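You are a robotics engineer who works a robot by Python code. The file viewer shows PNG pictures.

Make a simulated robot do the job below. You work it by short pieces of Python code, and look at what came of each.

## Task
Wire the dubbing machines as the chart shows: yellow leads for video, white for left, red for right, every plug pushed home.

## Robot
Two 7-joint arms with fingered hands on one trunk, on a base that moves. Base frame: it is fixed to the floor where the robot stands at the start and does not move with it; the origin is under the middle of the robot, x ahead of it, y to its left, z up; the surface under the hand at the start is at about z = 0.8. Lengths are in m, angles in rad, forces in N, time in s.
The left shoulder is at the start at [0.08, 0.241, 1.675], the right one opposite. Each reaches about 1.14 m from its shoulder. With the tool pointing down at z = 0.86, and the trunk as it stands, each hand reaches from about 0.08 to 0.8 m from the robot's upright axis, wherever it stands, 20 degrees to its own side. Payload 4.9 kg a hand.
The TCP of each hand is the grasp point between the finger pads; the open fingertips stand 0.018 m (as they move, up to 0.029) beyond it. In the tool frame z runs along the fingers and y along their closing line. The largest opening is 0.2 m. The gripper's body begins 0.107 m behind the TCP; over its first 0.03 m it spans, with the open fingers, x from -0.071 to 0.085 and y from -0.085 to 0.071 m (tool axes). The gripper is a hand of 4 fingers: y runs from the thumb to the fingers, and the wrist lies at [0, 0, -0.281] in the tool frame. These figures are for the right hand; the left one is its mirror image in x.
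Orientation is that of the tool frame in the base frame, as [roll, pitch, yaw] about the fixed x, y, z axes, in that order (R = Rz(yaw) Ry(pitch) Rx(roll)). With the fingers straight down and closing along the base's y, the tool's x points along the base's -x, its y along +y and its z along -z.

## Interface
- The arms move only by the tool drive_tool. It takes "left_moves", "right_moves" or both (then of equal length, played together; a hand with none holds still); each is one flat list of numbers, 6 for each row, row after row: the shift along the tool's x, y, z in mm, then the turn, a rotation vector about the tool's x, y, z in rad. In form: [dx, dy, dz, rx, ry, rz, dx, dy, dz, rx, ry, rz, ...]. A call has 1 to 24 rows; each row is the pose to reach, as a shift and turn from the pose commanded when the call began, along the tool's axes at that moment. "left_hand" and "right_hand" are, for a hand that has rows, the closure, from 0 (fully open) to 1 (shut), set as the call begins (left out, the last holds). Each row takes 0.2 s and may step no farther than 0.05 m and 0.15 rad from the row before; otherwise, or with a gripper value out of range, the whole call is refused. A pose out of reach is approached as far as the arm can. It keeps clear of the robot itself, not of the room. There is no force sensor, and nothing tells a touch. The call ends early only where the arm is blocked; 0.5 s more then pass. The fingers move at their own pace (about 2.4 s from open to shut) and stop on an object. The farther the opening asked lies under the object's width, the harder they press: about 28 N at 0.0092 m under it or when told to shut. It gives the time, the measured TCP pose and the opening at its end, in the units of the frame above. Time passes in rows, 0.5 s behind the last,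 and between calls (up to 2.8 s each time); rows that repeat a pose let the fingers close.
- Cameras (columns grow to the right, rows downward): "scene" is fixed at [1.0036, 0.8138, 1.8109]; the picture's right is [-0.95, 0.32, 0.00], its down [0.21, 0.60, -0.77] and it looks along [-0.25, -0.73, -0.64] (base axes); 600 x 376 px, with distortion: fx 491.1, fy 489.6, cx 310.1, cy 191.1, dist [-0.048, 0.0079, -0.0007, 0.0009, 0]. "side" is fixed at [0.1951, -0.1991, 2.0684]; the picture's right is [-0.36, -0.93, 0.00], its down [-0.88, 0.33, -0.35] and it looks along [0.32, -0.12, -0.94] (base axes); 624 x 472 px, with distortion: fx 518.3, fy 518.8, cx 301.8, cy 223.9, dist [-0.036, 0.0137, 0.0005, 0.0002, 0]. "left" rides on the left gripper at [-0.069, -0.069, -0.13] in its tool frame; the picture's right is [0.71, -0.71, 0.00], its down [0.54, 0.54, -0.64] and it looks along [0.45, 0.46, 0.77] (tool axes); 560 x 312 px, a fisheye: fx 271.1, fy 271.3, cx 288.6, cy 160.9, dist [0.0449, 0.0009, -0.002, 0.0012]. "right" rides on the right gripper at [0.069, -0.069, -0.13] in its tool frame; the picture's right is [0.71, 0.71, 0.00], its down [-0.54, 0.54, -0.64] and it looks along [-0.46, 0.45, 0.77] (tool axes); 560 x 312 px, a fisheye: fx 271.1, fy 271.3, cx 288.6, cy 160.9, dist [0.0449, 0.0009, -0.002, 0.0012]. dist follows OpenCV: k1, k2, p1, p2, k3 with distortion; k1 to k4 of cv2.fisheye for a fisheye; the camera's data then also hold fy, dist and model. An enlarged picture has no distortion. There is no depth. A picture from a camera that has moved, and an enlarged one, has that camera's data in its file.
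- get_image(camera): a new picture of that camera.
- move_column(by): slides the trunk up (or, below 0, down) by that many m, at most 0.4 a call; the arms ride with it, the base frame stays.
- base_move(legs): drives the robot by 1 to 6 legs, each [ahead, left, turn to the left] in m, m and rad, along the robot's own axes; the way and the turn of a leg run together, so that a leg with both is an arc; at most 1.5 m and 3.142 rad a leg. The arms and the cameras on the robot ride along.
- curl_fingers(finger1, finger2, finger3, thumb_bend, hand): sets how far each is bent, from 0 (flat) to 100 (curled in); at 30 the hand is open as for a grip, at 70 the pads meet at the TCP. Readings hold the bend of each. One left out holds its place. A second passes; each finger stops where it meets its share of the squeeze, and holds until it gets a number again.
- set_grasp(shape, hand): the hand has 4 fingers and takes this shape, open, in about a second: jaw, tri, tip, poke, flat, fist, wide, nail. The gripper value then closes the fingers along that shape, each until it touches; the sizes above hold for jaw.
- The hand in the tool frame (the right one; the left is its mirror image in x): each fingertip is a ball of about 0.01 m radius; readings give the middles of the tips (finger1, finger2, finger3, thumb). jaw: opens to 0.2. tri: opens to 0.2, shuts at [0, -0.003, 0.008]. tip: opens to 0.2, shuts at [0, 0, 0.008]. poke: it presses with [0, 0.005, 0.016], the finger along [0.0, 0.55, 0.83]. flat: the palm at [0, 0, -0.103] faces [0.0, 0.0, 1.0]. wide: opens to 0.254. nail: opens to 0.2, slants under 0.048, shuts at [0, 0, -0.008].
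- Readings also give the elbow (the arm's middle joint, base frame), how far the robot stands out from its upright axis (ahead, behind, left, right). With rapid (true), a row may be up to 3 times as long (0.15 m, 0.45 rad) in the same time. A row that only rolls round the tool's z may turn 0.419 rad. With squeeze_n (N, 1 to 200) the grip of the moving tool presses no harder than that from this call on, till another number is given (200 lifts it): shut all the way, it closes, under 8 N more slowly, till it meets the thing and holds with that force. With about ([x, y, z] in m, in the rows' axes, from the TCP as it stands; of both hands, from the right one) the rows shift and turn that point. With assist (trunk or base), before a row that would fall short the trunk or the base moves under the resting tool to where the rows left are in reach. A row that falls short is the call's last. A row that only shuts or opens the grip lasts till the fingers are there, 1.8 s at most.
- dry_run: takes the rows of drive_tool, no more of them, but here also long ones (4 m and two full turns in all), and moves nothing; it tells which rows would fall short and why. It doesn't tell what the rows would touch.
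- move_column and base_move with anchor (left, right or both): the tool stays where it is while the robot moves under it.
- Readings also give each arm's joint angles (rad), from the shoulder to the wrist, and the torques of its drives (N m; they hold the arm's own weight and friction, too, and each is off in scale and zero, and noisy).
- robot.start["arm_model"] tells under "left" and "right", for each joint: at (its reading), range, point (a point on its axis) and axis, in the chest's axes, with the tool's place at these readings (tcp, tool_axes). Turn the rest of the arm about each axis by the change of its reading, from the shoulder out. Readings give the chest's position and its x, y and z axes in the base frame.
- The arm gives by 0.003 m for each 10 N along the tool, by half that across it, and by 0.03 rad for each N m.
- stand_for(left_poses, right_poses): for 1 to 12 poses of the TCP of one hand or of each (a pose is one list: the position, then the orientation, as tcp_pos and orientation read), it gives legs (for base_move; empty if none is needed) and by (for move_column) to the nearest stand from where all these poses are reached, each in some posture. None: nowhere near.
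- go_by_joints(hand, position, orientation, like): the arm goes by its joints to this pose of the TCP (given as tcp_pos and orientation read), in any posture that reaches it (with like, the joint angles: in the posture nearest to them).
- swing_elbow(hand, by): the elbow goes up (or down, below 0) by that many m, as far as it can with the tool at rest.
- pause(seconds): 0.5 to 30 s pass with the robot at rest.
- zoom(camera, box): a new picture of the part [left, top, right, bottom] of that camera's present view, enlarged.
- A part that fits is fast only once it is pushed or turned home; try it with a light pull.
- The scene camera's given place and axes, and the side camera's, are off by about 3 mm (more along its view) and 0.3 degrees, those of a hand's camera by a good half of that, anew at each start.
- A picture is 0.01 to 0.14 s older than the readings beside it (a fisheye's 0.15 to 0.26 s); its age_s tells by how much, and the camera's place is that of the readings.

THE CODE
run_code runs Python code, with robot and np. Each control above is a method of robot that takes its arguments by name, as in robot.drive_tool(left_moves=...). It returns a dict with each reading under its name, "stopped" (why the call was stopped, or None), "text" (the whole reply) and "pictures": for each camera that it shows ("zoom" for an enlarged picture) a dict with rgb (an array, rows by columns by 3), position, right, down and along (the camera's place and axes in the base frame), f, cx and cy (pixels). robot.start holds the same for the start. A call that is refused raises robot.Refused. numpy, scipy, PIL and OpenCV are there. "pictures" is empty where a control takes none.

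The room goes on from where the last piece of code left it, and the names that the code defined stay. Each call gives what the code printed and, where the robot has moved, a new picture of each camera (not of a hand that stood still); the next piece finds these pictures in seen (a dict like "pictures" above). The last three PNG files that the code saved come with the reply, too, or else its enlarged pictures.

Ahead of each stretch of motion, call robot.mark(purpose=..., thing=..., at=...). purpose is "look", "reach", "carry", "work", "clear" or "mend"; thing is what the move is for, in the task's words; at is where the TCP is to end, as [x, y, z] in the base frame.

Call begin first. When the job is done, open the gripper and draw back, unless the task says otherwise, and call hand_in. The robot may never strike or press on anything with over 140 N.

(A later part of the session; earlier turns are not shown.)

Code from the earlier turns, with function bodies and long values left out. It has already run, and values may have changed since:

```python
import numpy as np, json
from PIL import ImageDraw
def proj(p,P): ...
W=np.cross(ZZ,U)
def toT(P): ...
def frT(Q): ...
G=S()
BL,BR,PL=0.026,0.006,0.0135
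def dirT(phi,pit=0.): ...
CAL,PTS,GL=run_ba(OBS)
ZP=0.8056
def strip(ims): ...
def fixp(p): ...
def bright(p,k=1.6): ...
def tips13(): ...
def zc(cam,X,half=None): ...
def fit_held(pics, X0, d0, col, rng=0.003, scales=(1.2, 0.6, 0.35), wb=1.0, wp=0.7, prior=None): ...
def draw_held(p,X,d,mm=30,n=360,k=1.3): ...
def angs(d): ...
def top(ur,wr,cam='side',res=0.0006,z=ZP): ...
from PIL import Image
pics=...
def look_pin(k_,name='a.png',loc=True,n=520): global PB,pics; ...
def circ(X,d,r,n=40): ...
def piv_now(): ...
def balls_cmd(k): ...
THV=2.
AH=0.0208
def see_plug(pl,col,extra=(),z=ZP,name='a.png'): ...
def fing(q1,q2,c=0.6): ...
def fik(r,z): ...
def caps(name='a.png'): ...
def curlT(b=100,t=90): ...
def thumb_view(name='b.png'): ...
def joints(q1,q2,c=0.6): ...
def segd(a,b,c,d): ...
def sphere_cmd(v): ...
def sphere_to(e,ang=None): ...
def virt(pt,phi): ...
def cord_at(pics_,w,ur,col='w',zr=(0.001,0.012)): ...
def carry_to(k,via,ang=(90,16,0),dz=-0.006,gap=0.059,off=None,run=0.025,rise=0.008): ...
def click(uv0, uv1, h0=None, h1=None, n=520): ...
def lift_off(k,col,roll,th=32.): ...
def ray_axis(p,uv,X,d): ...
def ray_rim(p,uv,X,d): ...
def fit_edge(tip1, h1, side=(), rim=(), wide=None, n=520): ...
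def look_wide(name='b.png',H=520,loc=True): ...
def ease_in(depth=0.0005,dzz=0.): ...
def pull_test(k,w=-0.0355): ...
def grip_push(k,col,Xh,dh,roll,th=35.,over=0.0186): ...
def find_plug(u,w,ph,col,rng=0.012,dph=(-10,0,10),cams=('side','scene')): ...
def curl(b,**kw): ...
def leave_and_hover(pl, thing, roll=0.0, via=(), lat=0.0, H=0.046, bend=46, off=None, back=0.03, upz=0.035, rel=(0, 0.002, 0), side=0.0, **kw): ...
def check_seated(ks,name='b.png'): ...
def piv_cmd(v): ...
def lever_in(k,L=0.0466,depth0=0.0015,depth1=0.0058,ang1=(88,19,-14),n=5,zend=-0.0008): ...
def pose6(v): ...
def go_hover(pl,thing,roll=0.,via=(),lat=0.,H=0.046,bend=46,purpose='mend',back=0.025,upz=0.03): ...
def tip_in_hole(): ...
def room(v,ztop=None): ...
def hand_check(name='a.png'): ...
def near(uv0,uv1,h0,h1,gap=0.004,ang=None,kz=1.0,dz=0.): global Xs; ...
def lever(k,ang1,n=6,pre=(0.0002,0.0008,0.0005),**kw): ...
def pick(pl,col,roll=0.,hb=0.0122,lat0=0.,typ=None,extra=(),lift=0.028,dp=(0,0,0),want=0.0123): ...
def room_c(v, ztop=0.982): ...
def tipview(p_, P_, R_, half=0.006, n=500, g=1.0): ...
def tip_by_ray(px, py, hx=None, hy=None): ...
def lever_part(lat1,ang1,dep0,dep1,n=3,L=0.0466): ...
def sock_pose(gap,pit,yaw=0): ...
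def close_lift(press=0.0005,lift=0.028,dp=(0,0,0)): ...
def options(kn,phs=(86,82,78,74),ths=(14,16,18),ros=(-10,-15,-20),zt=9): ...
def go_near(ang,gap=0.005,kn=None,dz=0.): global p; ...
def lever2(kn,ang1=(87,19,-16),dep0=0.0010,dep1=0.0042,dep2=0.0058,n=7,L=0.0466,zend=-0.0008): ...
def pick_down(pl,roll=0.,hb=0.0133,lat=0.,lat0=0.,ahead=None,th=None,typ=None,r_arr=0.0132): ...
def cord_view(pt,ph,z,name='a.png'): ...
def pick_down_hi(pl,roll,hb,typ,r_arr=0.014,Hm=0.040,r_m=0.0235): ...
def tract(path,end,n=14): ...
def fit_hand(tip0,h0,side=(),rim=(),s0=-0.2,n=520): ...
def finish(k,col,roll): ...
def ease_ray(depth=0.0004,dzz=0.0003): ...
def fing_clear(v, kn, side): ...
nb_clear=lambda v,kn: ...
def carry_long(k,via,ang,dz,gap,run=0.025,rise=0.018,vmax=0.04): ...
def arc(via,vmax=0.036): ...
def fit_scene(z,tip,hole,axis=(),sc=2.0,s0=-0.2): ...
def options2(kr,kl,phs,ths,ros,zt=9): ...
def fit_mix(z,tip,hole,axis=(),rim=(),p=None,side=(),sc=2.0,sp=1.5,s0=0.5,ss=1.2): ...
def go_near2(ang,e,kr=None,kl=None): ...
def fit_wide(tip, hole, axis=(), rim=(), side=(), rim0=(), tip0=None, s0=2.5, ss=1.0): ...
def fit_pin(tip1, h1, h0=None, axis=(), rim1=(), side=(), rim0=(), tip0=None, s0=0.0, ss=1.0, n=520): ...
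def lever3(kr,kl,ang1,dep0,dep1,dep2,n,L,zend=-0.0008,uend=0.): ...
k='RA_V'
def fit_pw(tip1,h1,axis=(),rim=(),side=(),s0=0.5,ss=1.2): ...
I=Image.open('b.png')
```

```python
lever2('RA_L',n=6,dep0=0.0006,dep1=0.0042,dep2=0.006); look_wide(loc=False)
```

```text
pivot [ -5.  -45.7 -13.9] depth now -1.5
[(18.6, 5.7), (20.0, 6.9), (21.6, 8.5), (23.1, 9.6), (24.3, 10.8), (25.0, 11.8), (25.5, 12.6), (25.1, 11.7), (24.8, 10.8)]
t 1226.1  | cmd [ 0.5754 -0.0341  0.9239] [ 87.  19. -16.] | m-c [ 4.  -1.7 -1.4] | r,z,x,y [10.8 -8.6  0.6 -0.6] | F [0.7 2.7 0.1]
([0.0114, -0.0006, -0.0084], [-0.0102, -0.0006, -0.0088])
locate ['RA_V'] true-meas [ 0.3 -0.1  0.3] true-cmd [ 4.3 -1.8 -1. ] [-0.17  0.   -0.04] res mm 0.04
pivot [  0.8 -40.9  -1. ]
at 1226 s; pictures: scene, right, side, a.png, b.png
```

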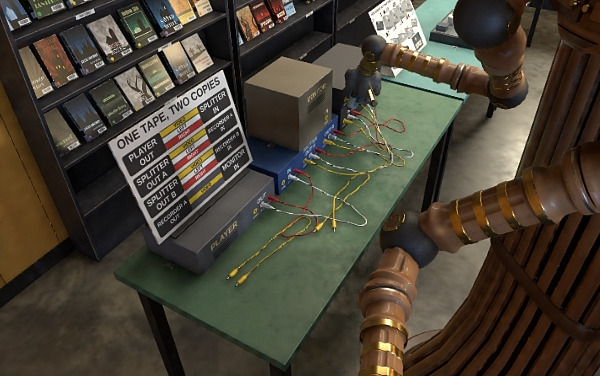

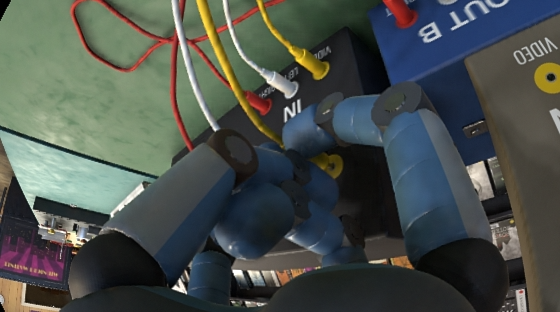

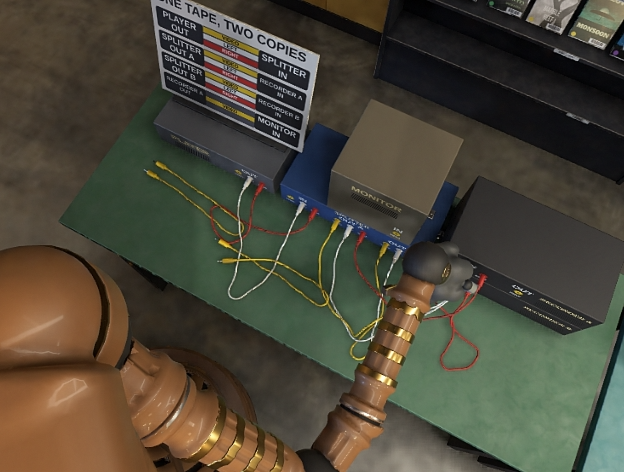

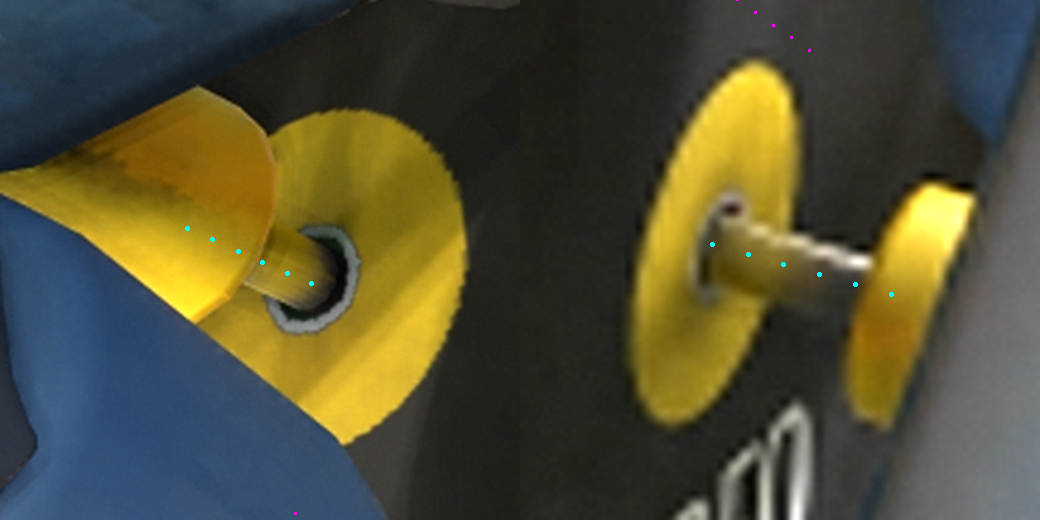

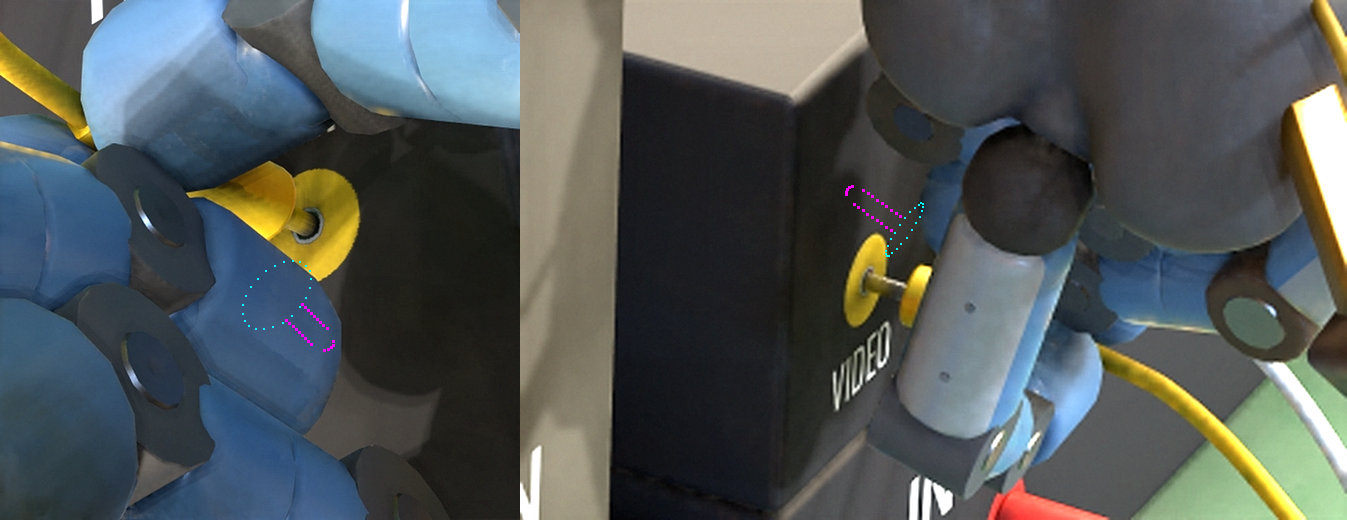

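```python
print(finish(k,'y',-14))
```

```text
t 1227.9  | cmd [ 0.5742 -0.0406  0.9436] [ 90.  32. -14.] | m-c [ 3.9 -2.2 -1.4] | r,z,x,y [ 9.5 -9.9  0.7 -0.7] | F [ 0.2  0.2 -0.7]
curl 65.5 t 1229.2  | cmd [ 0.5742 -0.0406  0.9436] [ 90.  32. -14.] | m-c [ 3.9 -2.2 -1.4] | r,z,x,y [17.1  3.9  0.1 -0.3] | F [ 0.4  0.3 -0.6]
[[0.0172, 0.0, 0.0043], [0.0002, -0.0237, -0.0706], [-0.017, -0.0006, 0.0035], [-0.0005, 0.0236, -0.0281]]
locate ['M_V'] true-meas [0.6 0.6 0.8] true-cmd [ 4.4 -1.7 -0.6] [-0.04 -0.15  0.1 ] res mm 0.07
gap mm 16.0 pitch -4.7 yaw -20.2 score 0.22
relief in tool [19.8 -4.3 15.6] tips [-0.0008 -0.0491  0.0205]
CHECK
False
at 1229 s; pictures: scene, right, side, a.png
```

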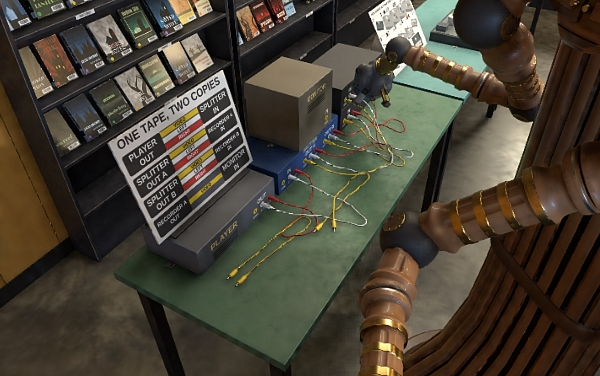

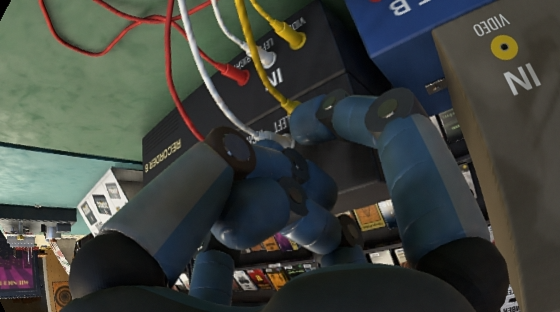

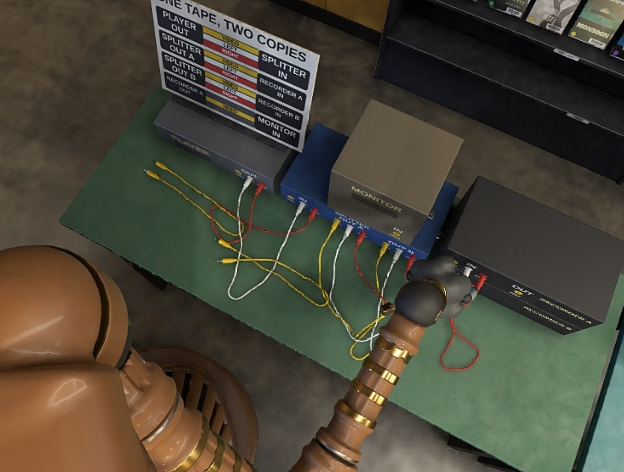

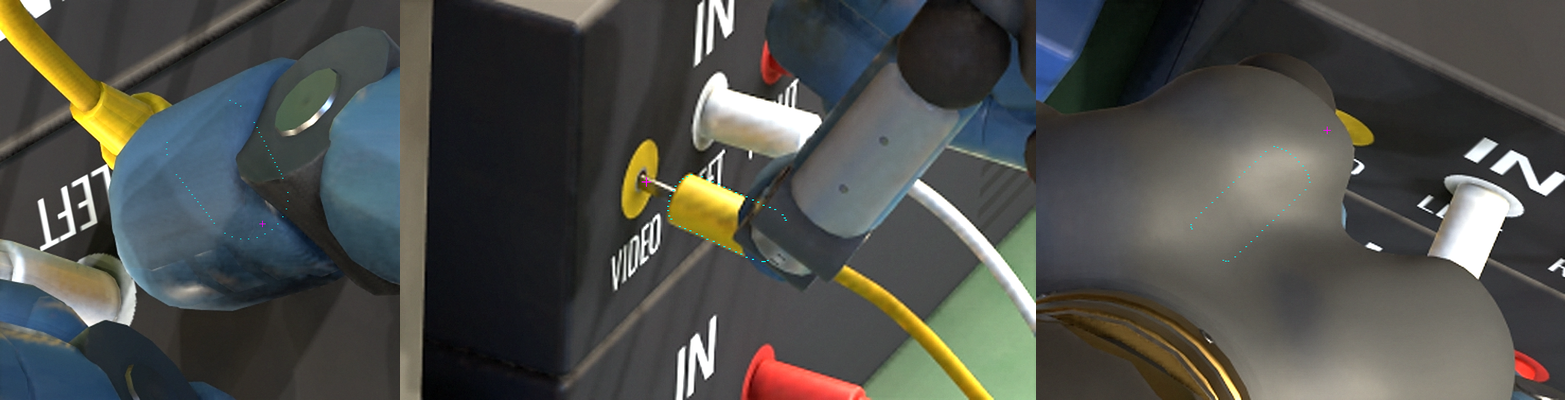

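```python
G.Xh,G.dh=sock_pose(0.0108,9)
S=frT(PTS[k]); p=fixp(zc('right',S-W*0.03,(35,35))); z=zc('scene',S-W*0.02,(13,8.15))
strip([draw_held(a,G.Xh,G.dh,mm=70,n=520,k=1.3) for a in (p,z)]).save('a.png')
rel=G.Xh-G.dh*(BL/2+0.011); print(proj(p,rel), p['rgb'].shape)
I=Image.fromarray(bright(p,1.5)['rgb']); dr=ImageDraw.Draw(I)
for t in (0,0.004,0.008,0.0115):
    for a,b in proj(p,circ(G.Xh-G.dh*(BL/2+t),G.dh,BR if t==0 else 0.0036,20)): dr.rectangle([a-1,b-1,a+1,b+1],fill='cyan')
I.save('b.png')
```

```text
[[140.4963 144.5242]] (560, 560, 3)
at 1229 s; pictures: a.png, b.png
```

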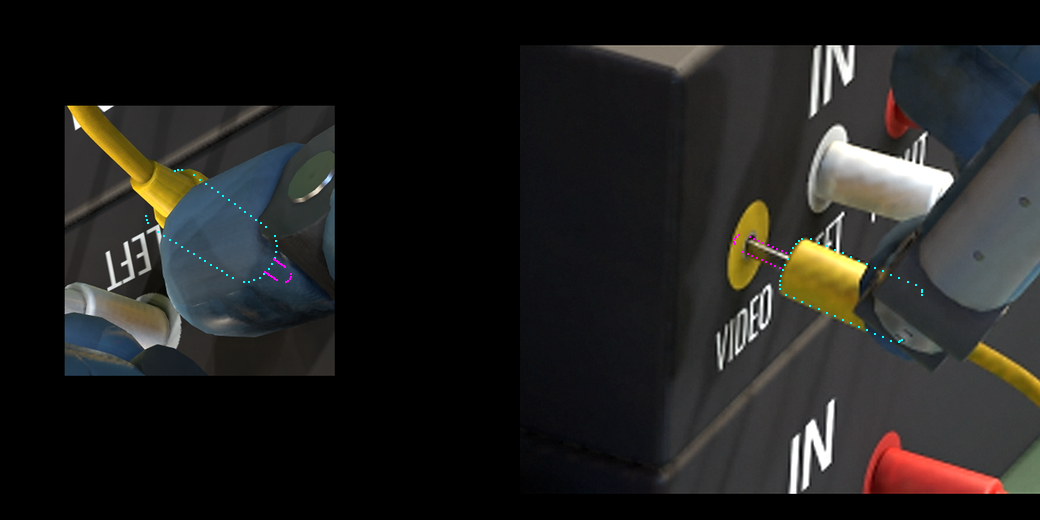

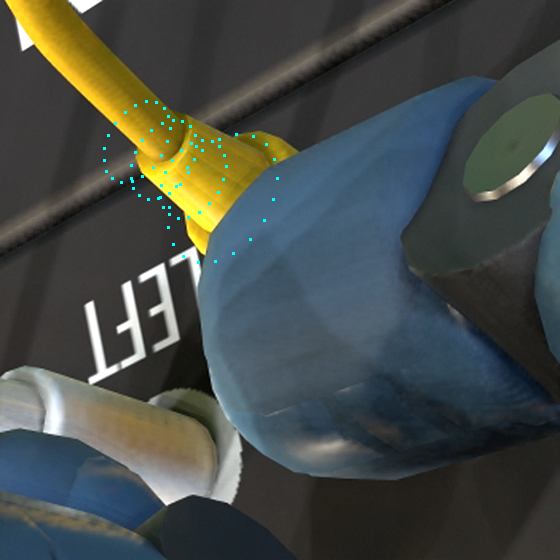

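```python
G.Xh,G.dh=sock_pose(0.0106,9,-2)
if grip_push(k,'y',G.Xh,G.dh,-14): pull_test(k,w=-0.0368)
```

```text
grip at [ -1.5 -43.2  -7.4]
t 1230.9  | cmd [ 0.5725 -0.0372  0.9183] [ 88.  37. -14.] | m-c [ 2.9 -1.1 -0.2] | r,z,x,y [22.   8.2  0.   0.3] | F [ 0.2 -0.2 -0.5]
locate ['M_V', 'RA_V'] true-meas [ 0.9  0.1 -0.4] true-cmd [ 3.7 -0.9 -0.6] [ 0.03  0.16 -0.23] res mm 0.05
miss [ 0.7 -0.7  0.6]
curl 70 t 1232.2  | cmd [ 0.5725 -0.0372  0.9183] [ 88.  37. -14.] | m-c [ 2.9 -1.4 -0.1] | r,z,x,y [11.   9.   0.1 -0.1] | F [ 0.3  1.8 -0.9]
curl 100 t 1233.1  | cmd [ 0.5725 -0.0372  0.9183] [ 88.  37. -14.] | m-c [ 2.9 -1.1 -0.2] | r,z,x,y [10.2  9.  -0.8 -0.2] | F [ 0.3  1.  -0.6]
([0.0094, -0.0003, 0.0093], [-0.011, 0.0, 0.0088])
t 1234.7  | cmd [ 0.5732 -0.0248  0.9291] [ 90.  35. -14.] | m-c [ 2.9 -5.1 -0.3] | r,z,x,y [10.4  8.4  0.6 -4.4] | F [0.4 9.4 0.4]
([0.011, -0.0055, 0.0093], [-0.0097, -0.0034, 0.0076])
locate ['M_V', 'RA_V'] true-meas [ 1.3 -0.8 -0.4] true-cmd [ 4.2 -5.9 -0.7] [ 0.12 -0.25 -0.12] res mm 0.17
balls [ -1.  -38.5  -0.3]
t 1235.9  | cmd [ 0.5727 -0.0129  0.932 ] [ 90.  35. -14.] | m-c [ 4.6 -6.5 -0.6] | r,z,x,y [10.8  7.8  0.5 -8.4] | F [-0.3 14.5  2. ]
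([0.0113, -0.0088, 0.0078], [-0.0103, -0.008, 0.0078])
locate ['M_V', 'RA_V'] true-meas [ 0.5 -1.6 -0.3] true-cmd [ 5.  -8.  -0.9] [ 0.15 -0.42 -0.24] res mm 0.2
balls [ -0.1 -32.3   0.8]
t 1237.1  | cmd [ 0.5746 -0.0311  0.9256] [ 90.  35. -14.] | m-c [ 2.4  0.8 -0.8] | r,z,x,y [11.1  8.7 -0.4  0.9] | F [-1.6 -4.6  0.6]
([0.0107, 0.0009, 0.0094], [-0.0115, 0.0009, 0.008])
at 1237 s; pictures: scene, right, side, a.png
```

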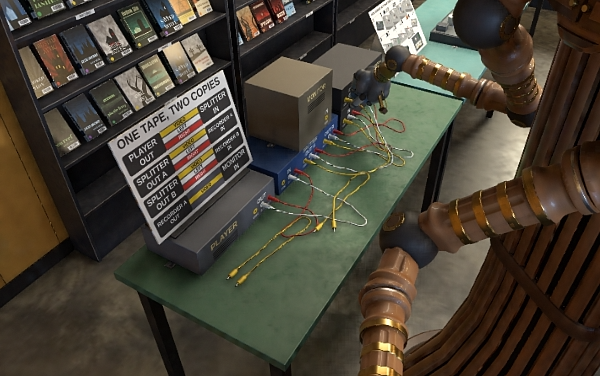

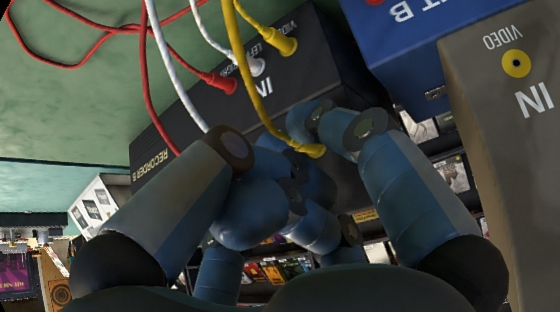

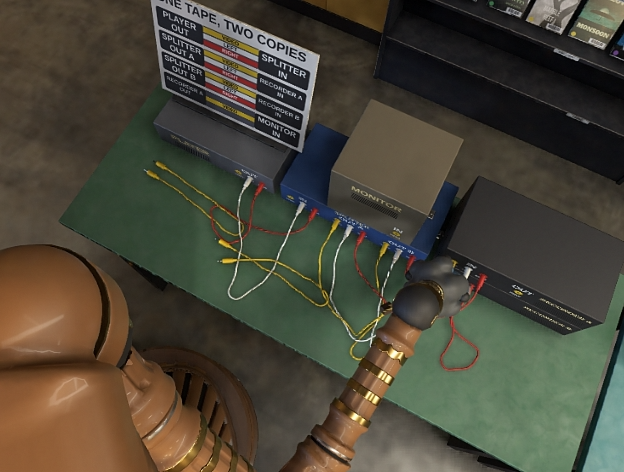

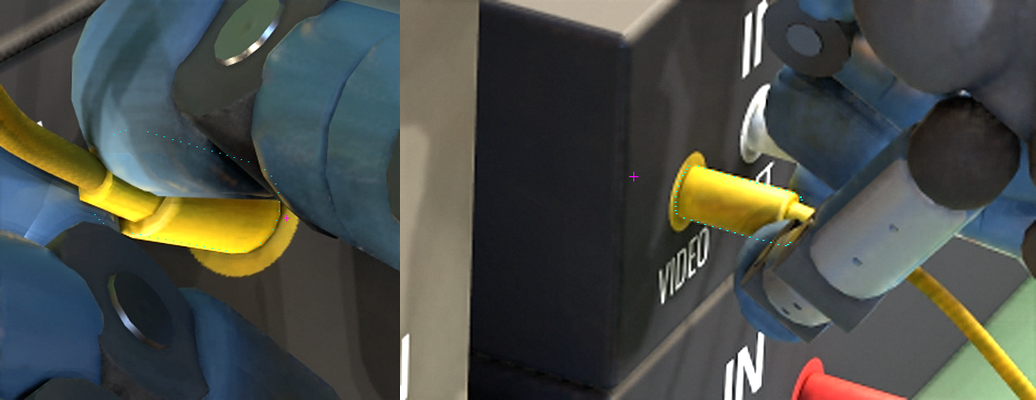

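```python
G.used.add(k)
top((-0.1,0.6),(-0.36,0.02),cam='side',res=0.0006).save('a.png')
X=frT([0.10,-0.18,0.805])
a=zc('side',X,(40,30.3)); b=zc('scene',X,(36,22.6))
Image.fromarray(bright(a,1.5)['rgb']).resize((1100,832),Image.LANCZOS).save('b.png'); Image.fromarray(bright(b,1.4)['rgb']).resize((1200,752),Image.LANCZOS).save('c.png')
```

```text
at 1237 s; pictures: a.png, b.png, c.png
```

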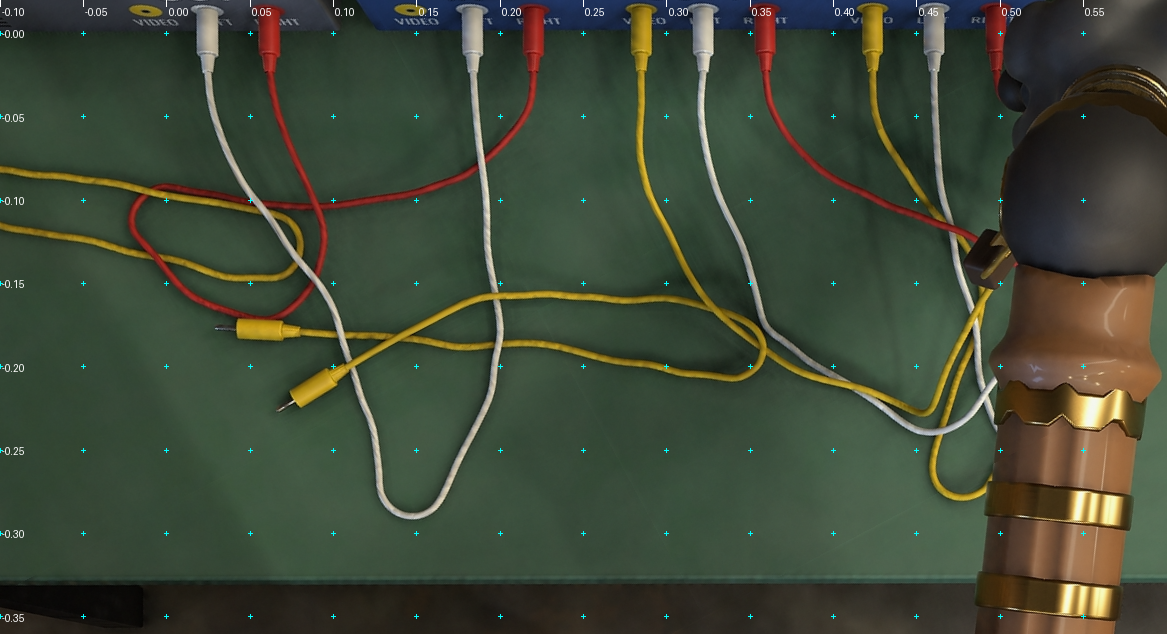

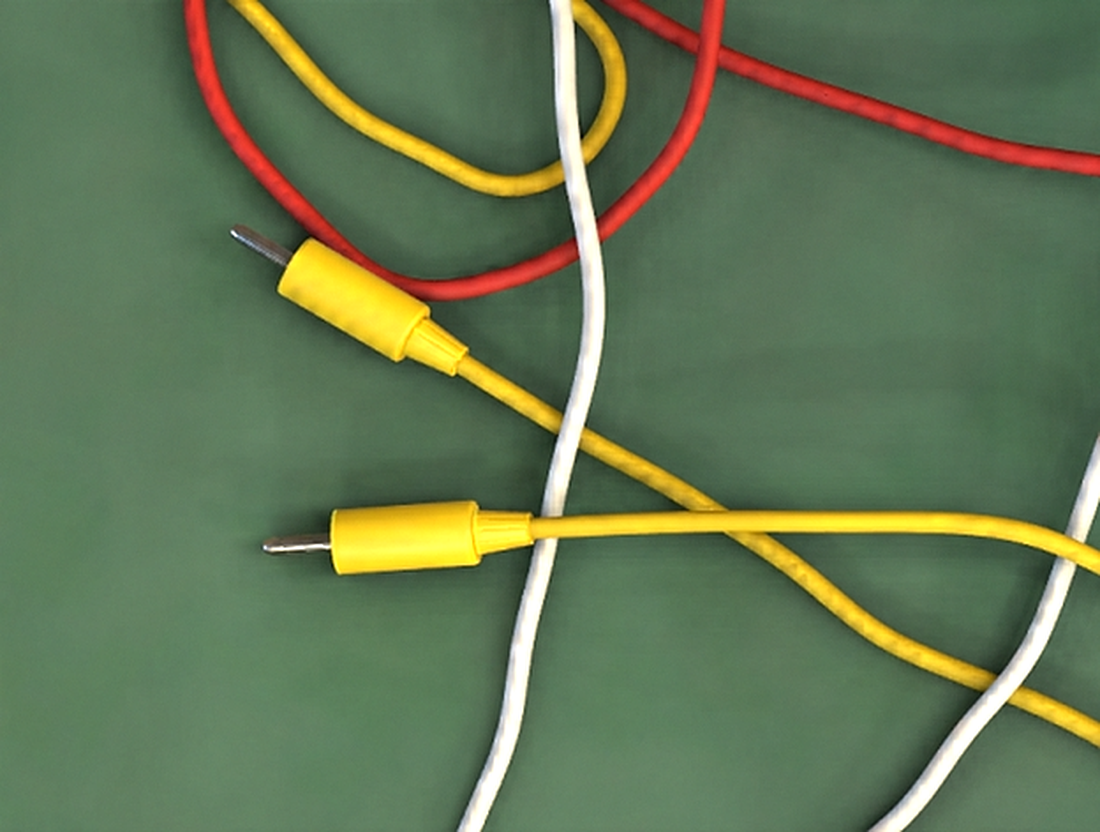

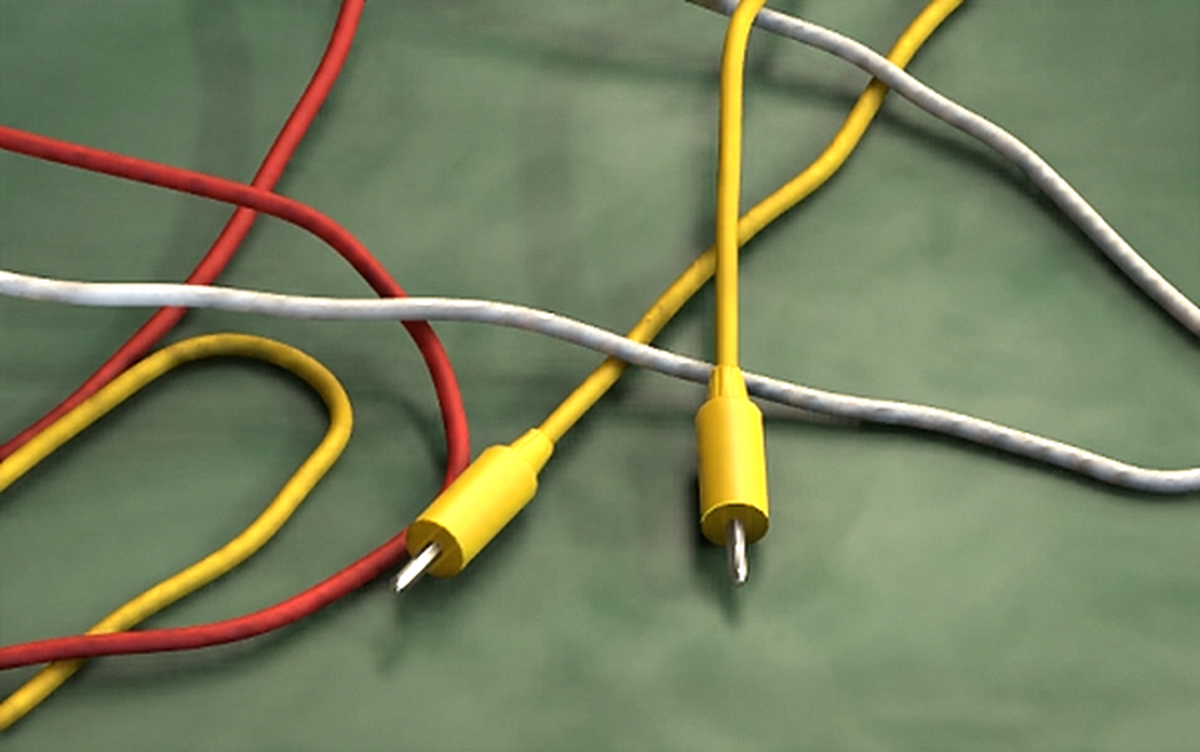

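```python
y3n=find_plug(0.088,-0.213,213,'y',rng=0.006); y3f=find_plug(0.056,-0.177,178,'y',rng=0.006)
X=frT([y3n[0],y3n[1],ZP]); ps=[zc('side',X,(26,19.7)),zc('scene',X,(20,12.5))]
Xh,dh,q=fit_held(ps,X,dirT(y3n[2]),'y',rng=0.002); print(np.round(toT(Xh),4),angs(dh),q)
strip([draw_held(a,Xh,dh,mm=60,n=450,k=1.3) for a in ps]).save('a.png')
print(THV,AH)
```

```text
[  0.0882  -0.2126 210.7706] 0.56
[  0.0563  -0.1774 176.5122] 0.61
[ 0.0886 -0.2127  0.807 ] [210.4  -2.4] [(np.float32(0.8), np.float32(0.49)), (np.float32(0.63), np.float32(0.45))]
2.0 0.0208
at 1237 s; pictures: a.png
```

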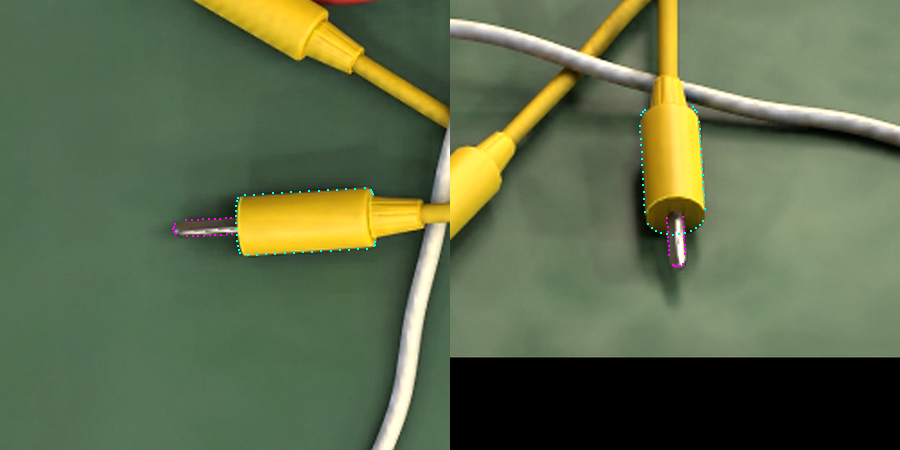

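```python
pl=y3n.copy(); pl[2]=210.5
ok=leave_and_hover(pl,'yellow lead for recorder A out to monitor, first plug',roll=0,via=[[0.50,-0.13,0.98,105,22,-8],[0.28,-0.17,0.93,160,9,-2]],rel=(0,0.003,0.001))
print(ok)
if ok: pl=see_plug(pl,'y',extra=[(*y3f,'y')],z=0.8068); check_seated(['RA_V','RA_L'])
```

```text
t 1237.8  | cmd [ 0.5746 -0.0281  0.9266] [ 90.  35. -14.] | m-c [ 3.6 -0.9 -1.6] | r,z,x,y [11.2  8.7 -0.1  0. ] | F [ 0.6 -1.1  0.6]
curl 46 t 1239.1  | cmd [ 0.5746 -0.0281  0.9266] [ 90.  35. -14.] | m-c [ 3.6 -1.3 -1.1] | r,z,x,y [16.8  8.3  0.1  0.4] | F [ 0.3  0.2 -0.5]
t 1240.4  | cmd [ 0.5746 -0.0611  0.9606] [ 90.  35. -14.] | m-c [3.6 0.1 0.2] | r,z,x,y [22.2  8.   0.1 -0.2] | F [ 0.1 -0.  -0.5]
20 rows
every row is in reach
t 1244.9  | cmd [ 0.1019 -0.2003  0.8371] [210.5   2.    0. ] | m-c [ 3.7 -2.9 -1.7] | r,z,x,y [69.3  7.8  0.6  0.4] | F [-0.2  0.4 -0.5]
[[0.0699, 0.0005, 0.0075], [0.0007, -0.0248, -0.0719], [-0.0687, 0.0004, 0.0082], [0.0003, 0.0219, -0.0225]] [-0.862, -0.85, 0.871, 2.227, 0.637, -1.569, -1.047]
True
locate ['SI_V'] true-meas [ 0.9 -0.2 -0.7] true-cmd [ 4.6 -3.1 -2.4] [ 0.16 -0.11 -0.14] res mm 0.08
hand cam [  0.0903  -0.2127 212.4391] 0.75 vs given [ 2.1 -0.1  1.9]
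two cams [ 0.0885 -0.2129  0.8051] [210.5  -3.9] [(np.float32(0.85), np.float32(0.58)), (np.float32(0.51), np.float32(0.29))]
at 1245 s; pictures: scene, right, side, a.png, b.png
```

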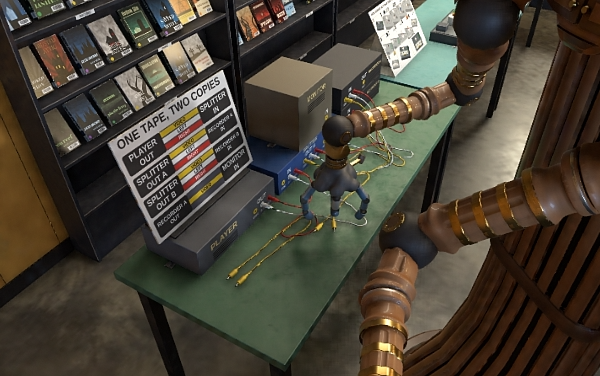

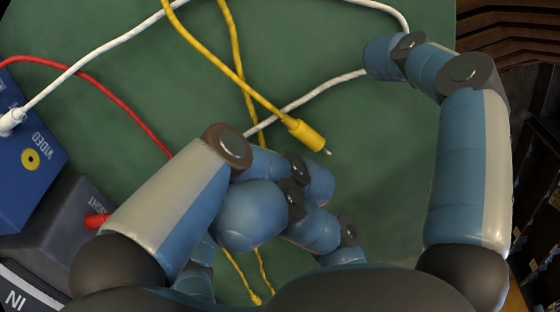

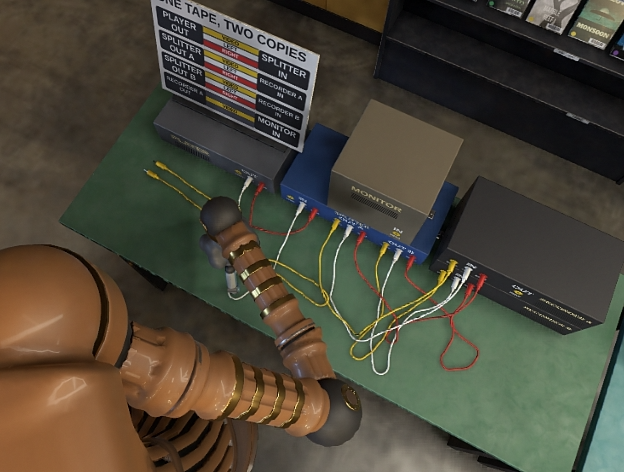

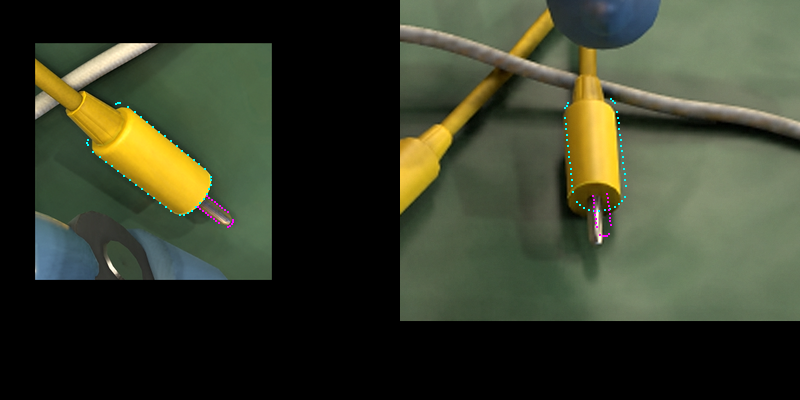

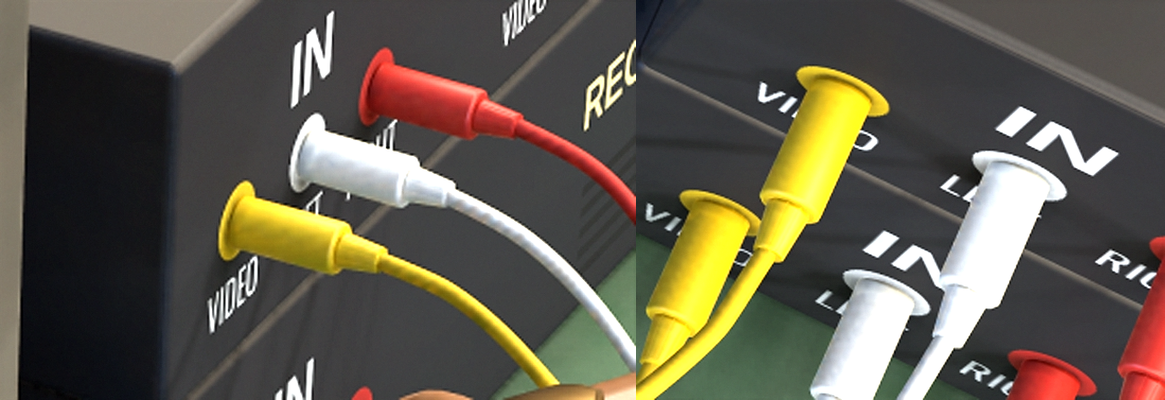

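```python
k='RO_V'; G.ztop=0.984
pl=np.array([0.0886,-0.2128,210.5])
ok=pick(pl,'y',roll=0,typ=[0.0038,-0.003,-0.0018],extra=[(*y3f,'y')],want=0.0128); print(ok)
look_wide()
```

```text
t 1245.4  | cmd [ 0.102  -0.1993  0.8365] [210.5   2.    0. ] | m-c [ 3.5 -3.1 -1.1] | r,z,x,y [69.3  7.8  0.6  0.4] | F [0.2 0.3 0.5]
curl 100 t 1246.7  | cmd [ 0.102  -0.1993  0.8365] [210.5   2.    0. ] | m-c [ 4.7 -2.1 -1.2] | r,z,x,y [54.8  7.8 -0.1 -0.6] | F [0.1 0.2 0.7]
t 1248.6  | cmd [ 0.102  -0.1993  0.8215] [210.5   2.    0. ] | m-c [ 2.7 -2.5 -1.6] | r,z,x,y [24.9 -3.   0.1 -0.5] | F [0.1 0.2 1.4]
t 1252.0  | cmd [ 0.102  -0.1993  0.8043] [210.5   2.    0. ] | m-c [ 2.7 -2.7 -1.2] | r,z,x,y [11.  -9.9 -0.3 -0.2] | F [ 0.3  0.5 -0.6]
locate [] true-meas [0. 0. 0.] true-cmd [ 2.7 -2.7 -1.2] [ 0.1  -0.02 -0.06] res mm None
balls z 13.4 final 14.0 press 1.2 rear face [ 1.1  6.4 -2.3]
t 1252.8  | cmd [ 0.102  -0.1993  0.8031] [210.5   2.    0. ] | m-c [ 2.6 -2.8 -0.5] | r,z,x,y [ 10.8 -11.    0.4   0.1] | F [-0.3  0.2 -1. ]
curl 100 t 1254.0  | cmd [ 0.102  -0.1993  0.8031] [210.5   2.    0. ] | m-c [ 2.5 -2.9  0.1] | r,z,x,y [ 9.9 -9.9  0.1  0.2] | F [-0.4  0.2 -1.9]
t 1255.5  | cmd [ 0.102  -0.1993  0.8311] [210.5   2.    0. ] | m-c [ 3.4 -0.9 -1. ] | r,z,x,y [ 9.9 -9.4 -0.4  0. ] | F [ 0.3 -0.3  1.1]
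[[0.0095, 0.0002, -0.0097], [0.0003, -0.0209, -0.0731], [-0.0102, -0.0001, -0.0091], [-0.0001, 0.023, -0.0247]]
True
locate ['SI_V'] true-meas [-1.2 -1.  -1.3] true-cmd [ 2.2 -1.9 -2.2] [ 0.14  0.02 -0.01] res mm 0.07
at 1255 s; pictures: scene, right, side, b.png
```

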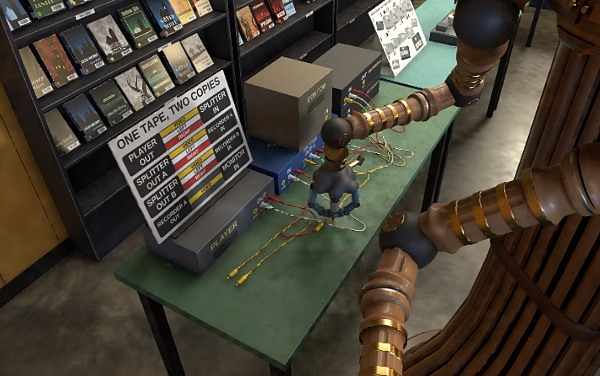

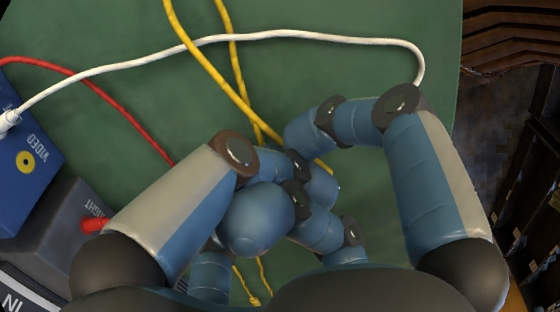

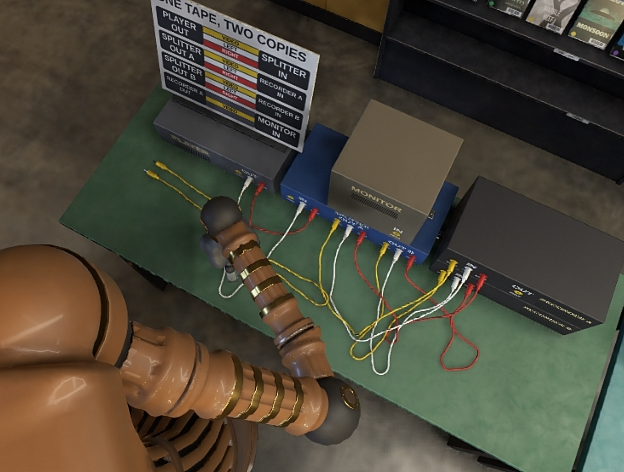

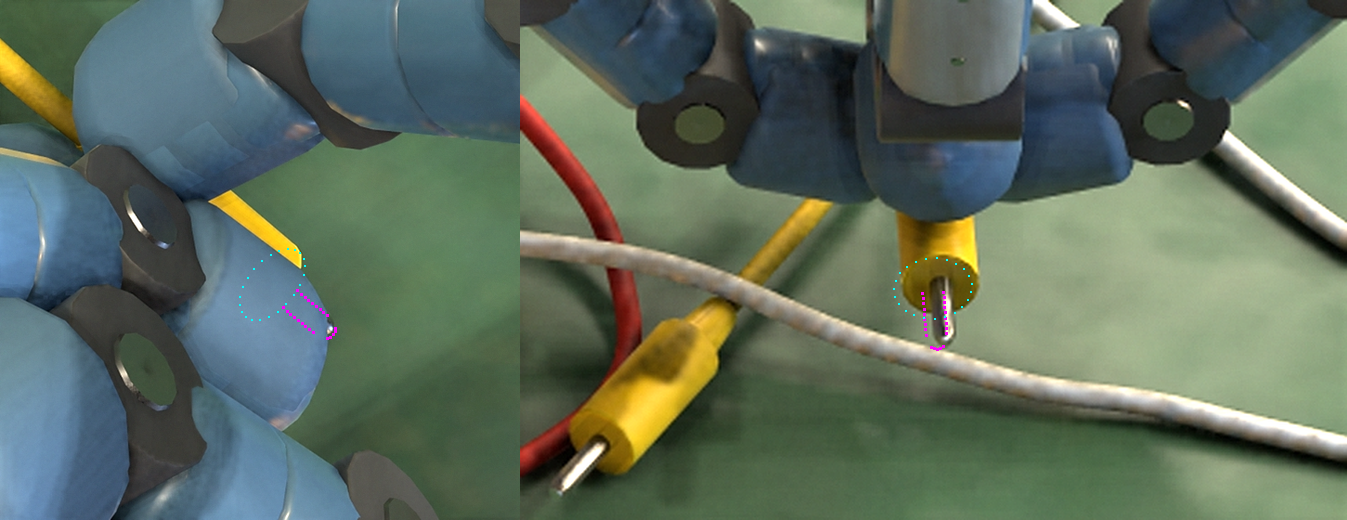

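```python
arc([[0.10,-0.20,0.88,185,5,0],[0.16,-0.18,0.955,135,8,0],[0.31,-0.18,0.975,98,8,0],[0.50,-0.22,0.965,76,10,0]])
top((-0.1,0.8),(-0.36,0.02),cam='scene',res=0.0007).save('a.png')
top((-0.1,0.8),(-0.36,0.02),cam='side',res=0.0007).save('b.png')
```

```text
24 rows
every row is in reach
t 1260.7  | cmd [ 0.5   -0.22   0.965] [76. 10.  0.] | m-c [ 4.3 -2.  -1.8] | r,z,x,y [ 9.6 -9.   0.1  0.1] | F [ 0.6  0.  -0.4]
([0.0097, 0.0004, -0.0104], [-0.0096, -0.0002, -0.0075]) [-0.049, -0.838, 1.363, 2.203, 0.822, -1.674, 0.166]
at 1261 s; pictures: scene, right, side, a.png, b.png
```

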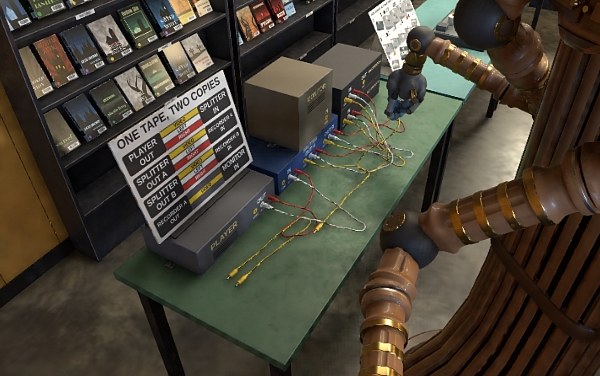

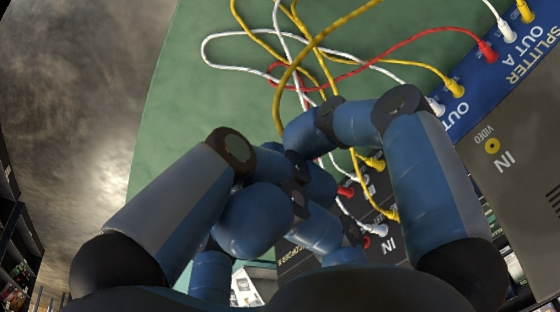

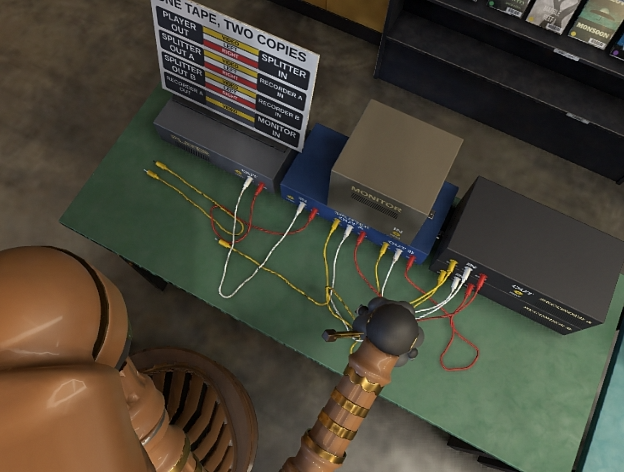

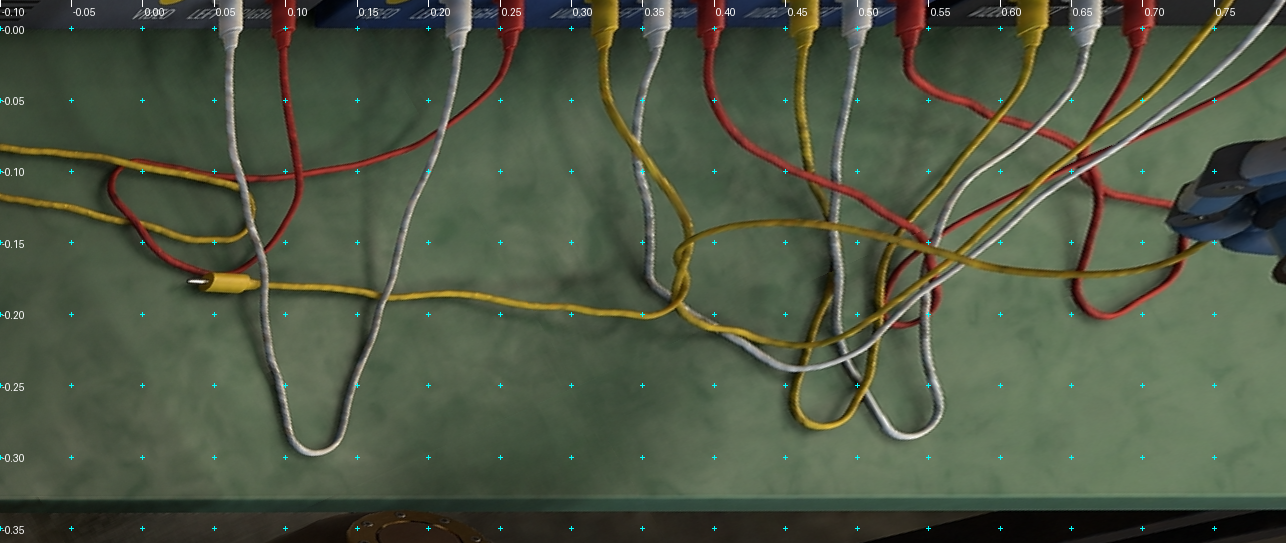

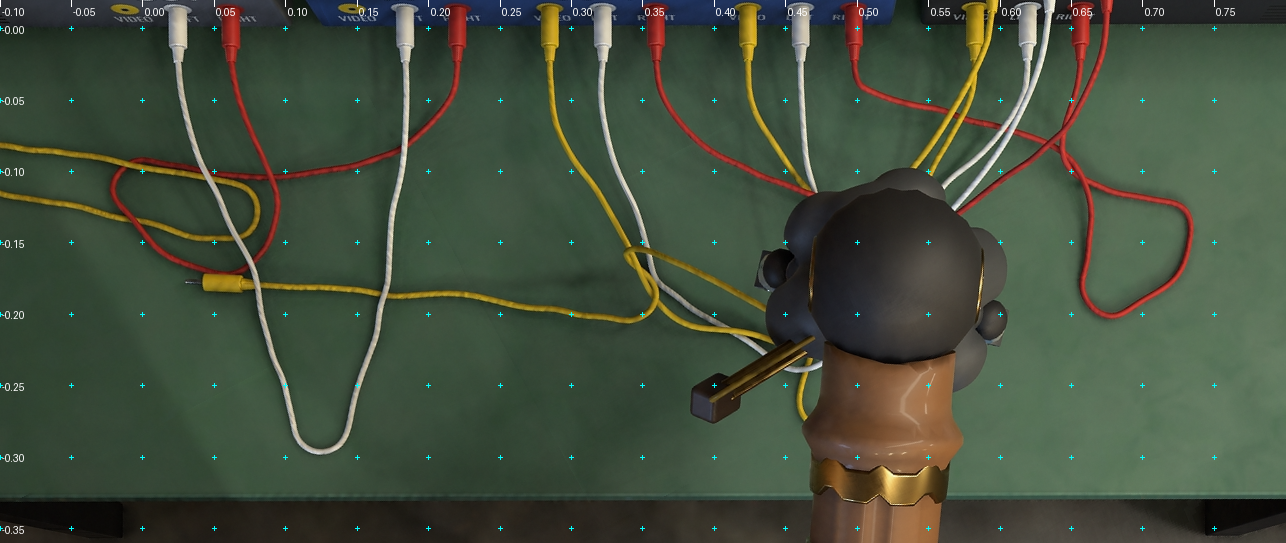

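```python
arc([[0.68,-0.22,0.96,64,12,0]],vmax=0.025)
top((-0.1,0.8),(-0.36,0.02),cam='scene',res=0.0007).save('a.png')
top((-0.1,0.8),(-0.36,0.02),cam='side',res=0.0007).save('b.png')
```

```text
12 rows
every row is in reach
t 1263.5  | cmd [ 0.68 -0.22  0.96] [64. 12.  0.] | m-c [ 2.1 -2.5 -0.7] | r,z,x,y [ 9.  -9.5  0.2  0.4] | F [ 0.6  0.2 -0.6]
([0.0093, 0.0007, -0.01], [-0.0088, 0.0002, -0.009]) [-0.183, -0.901, 1.618, 1.815, 0.906, -1.55, 0.075]
at 1263 s; pictures: scene, right, side, a.png, b.png
```

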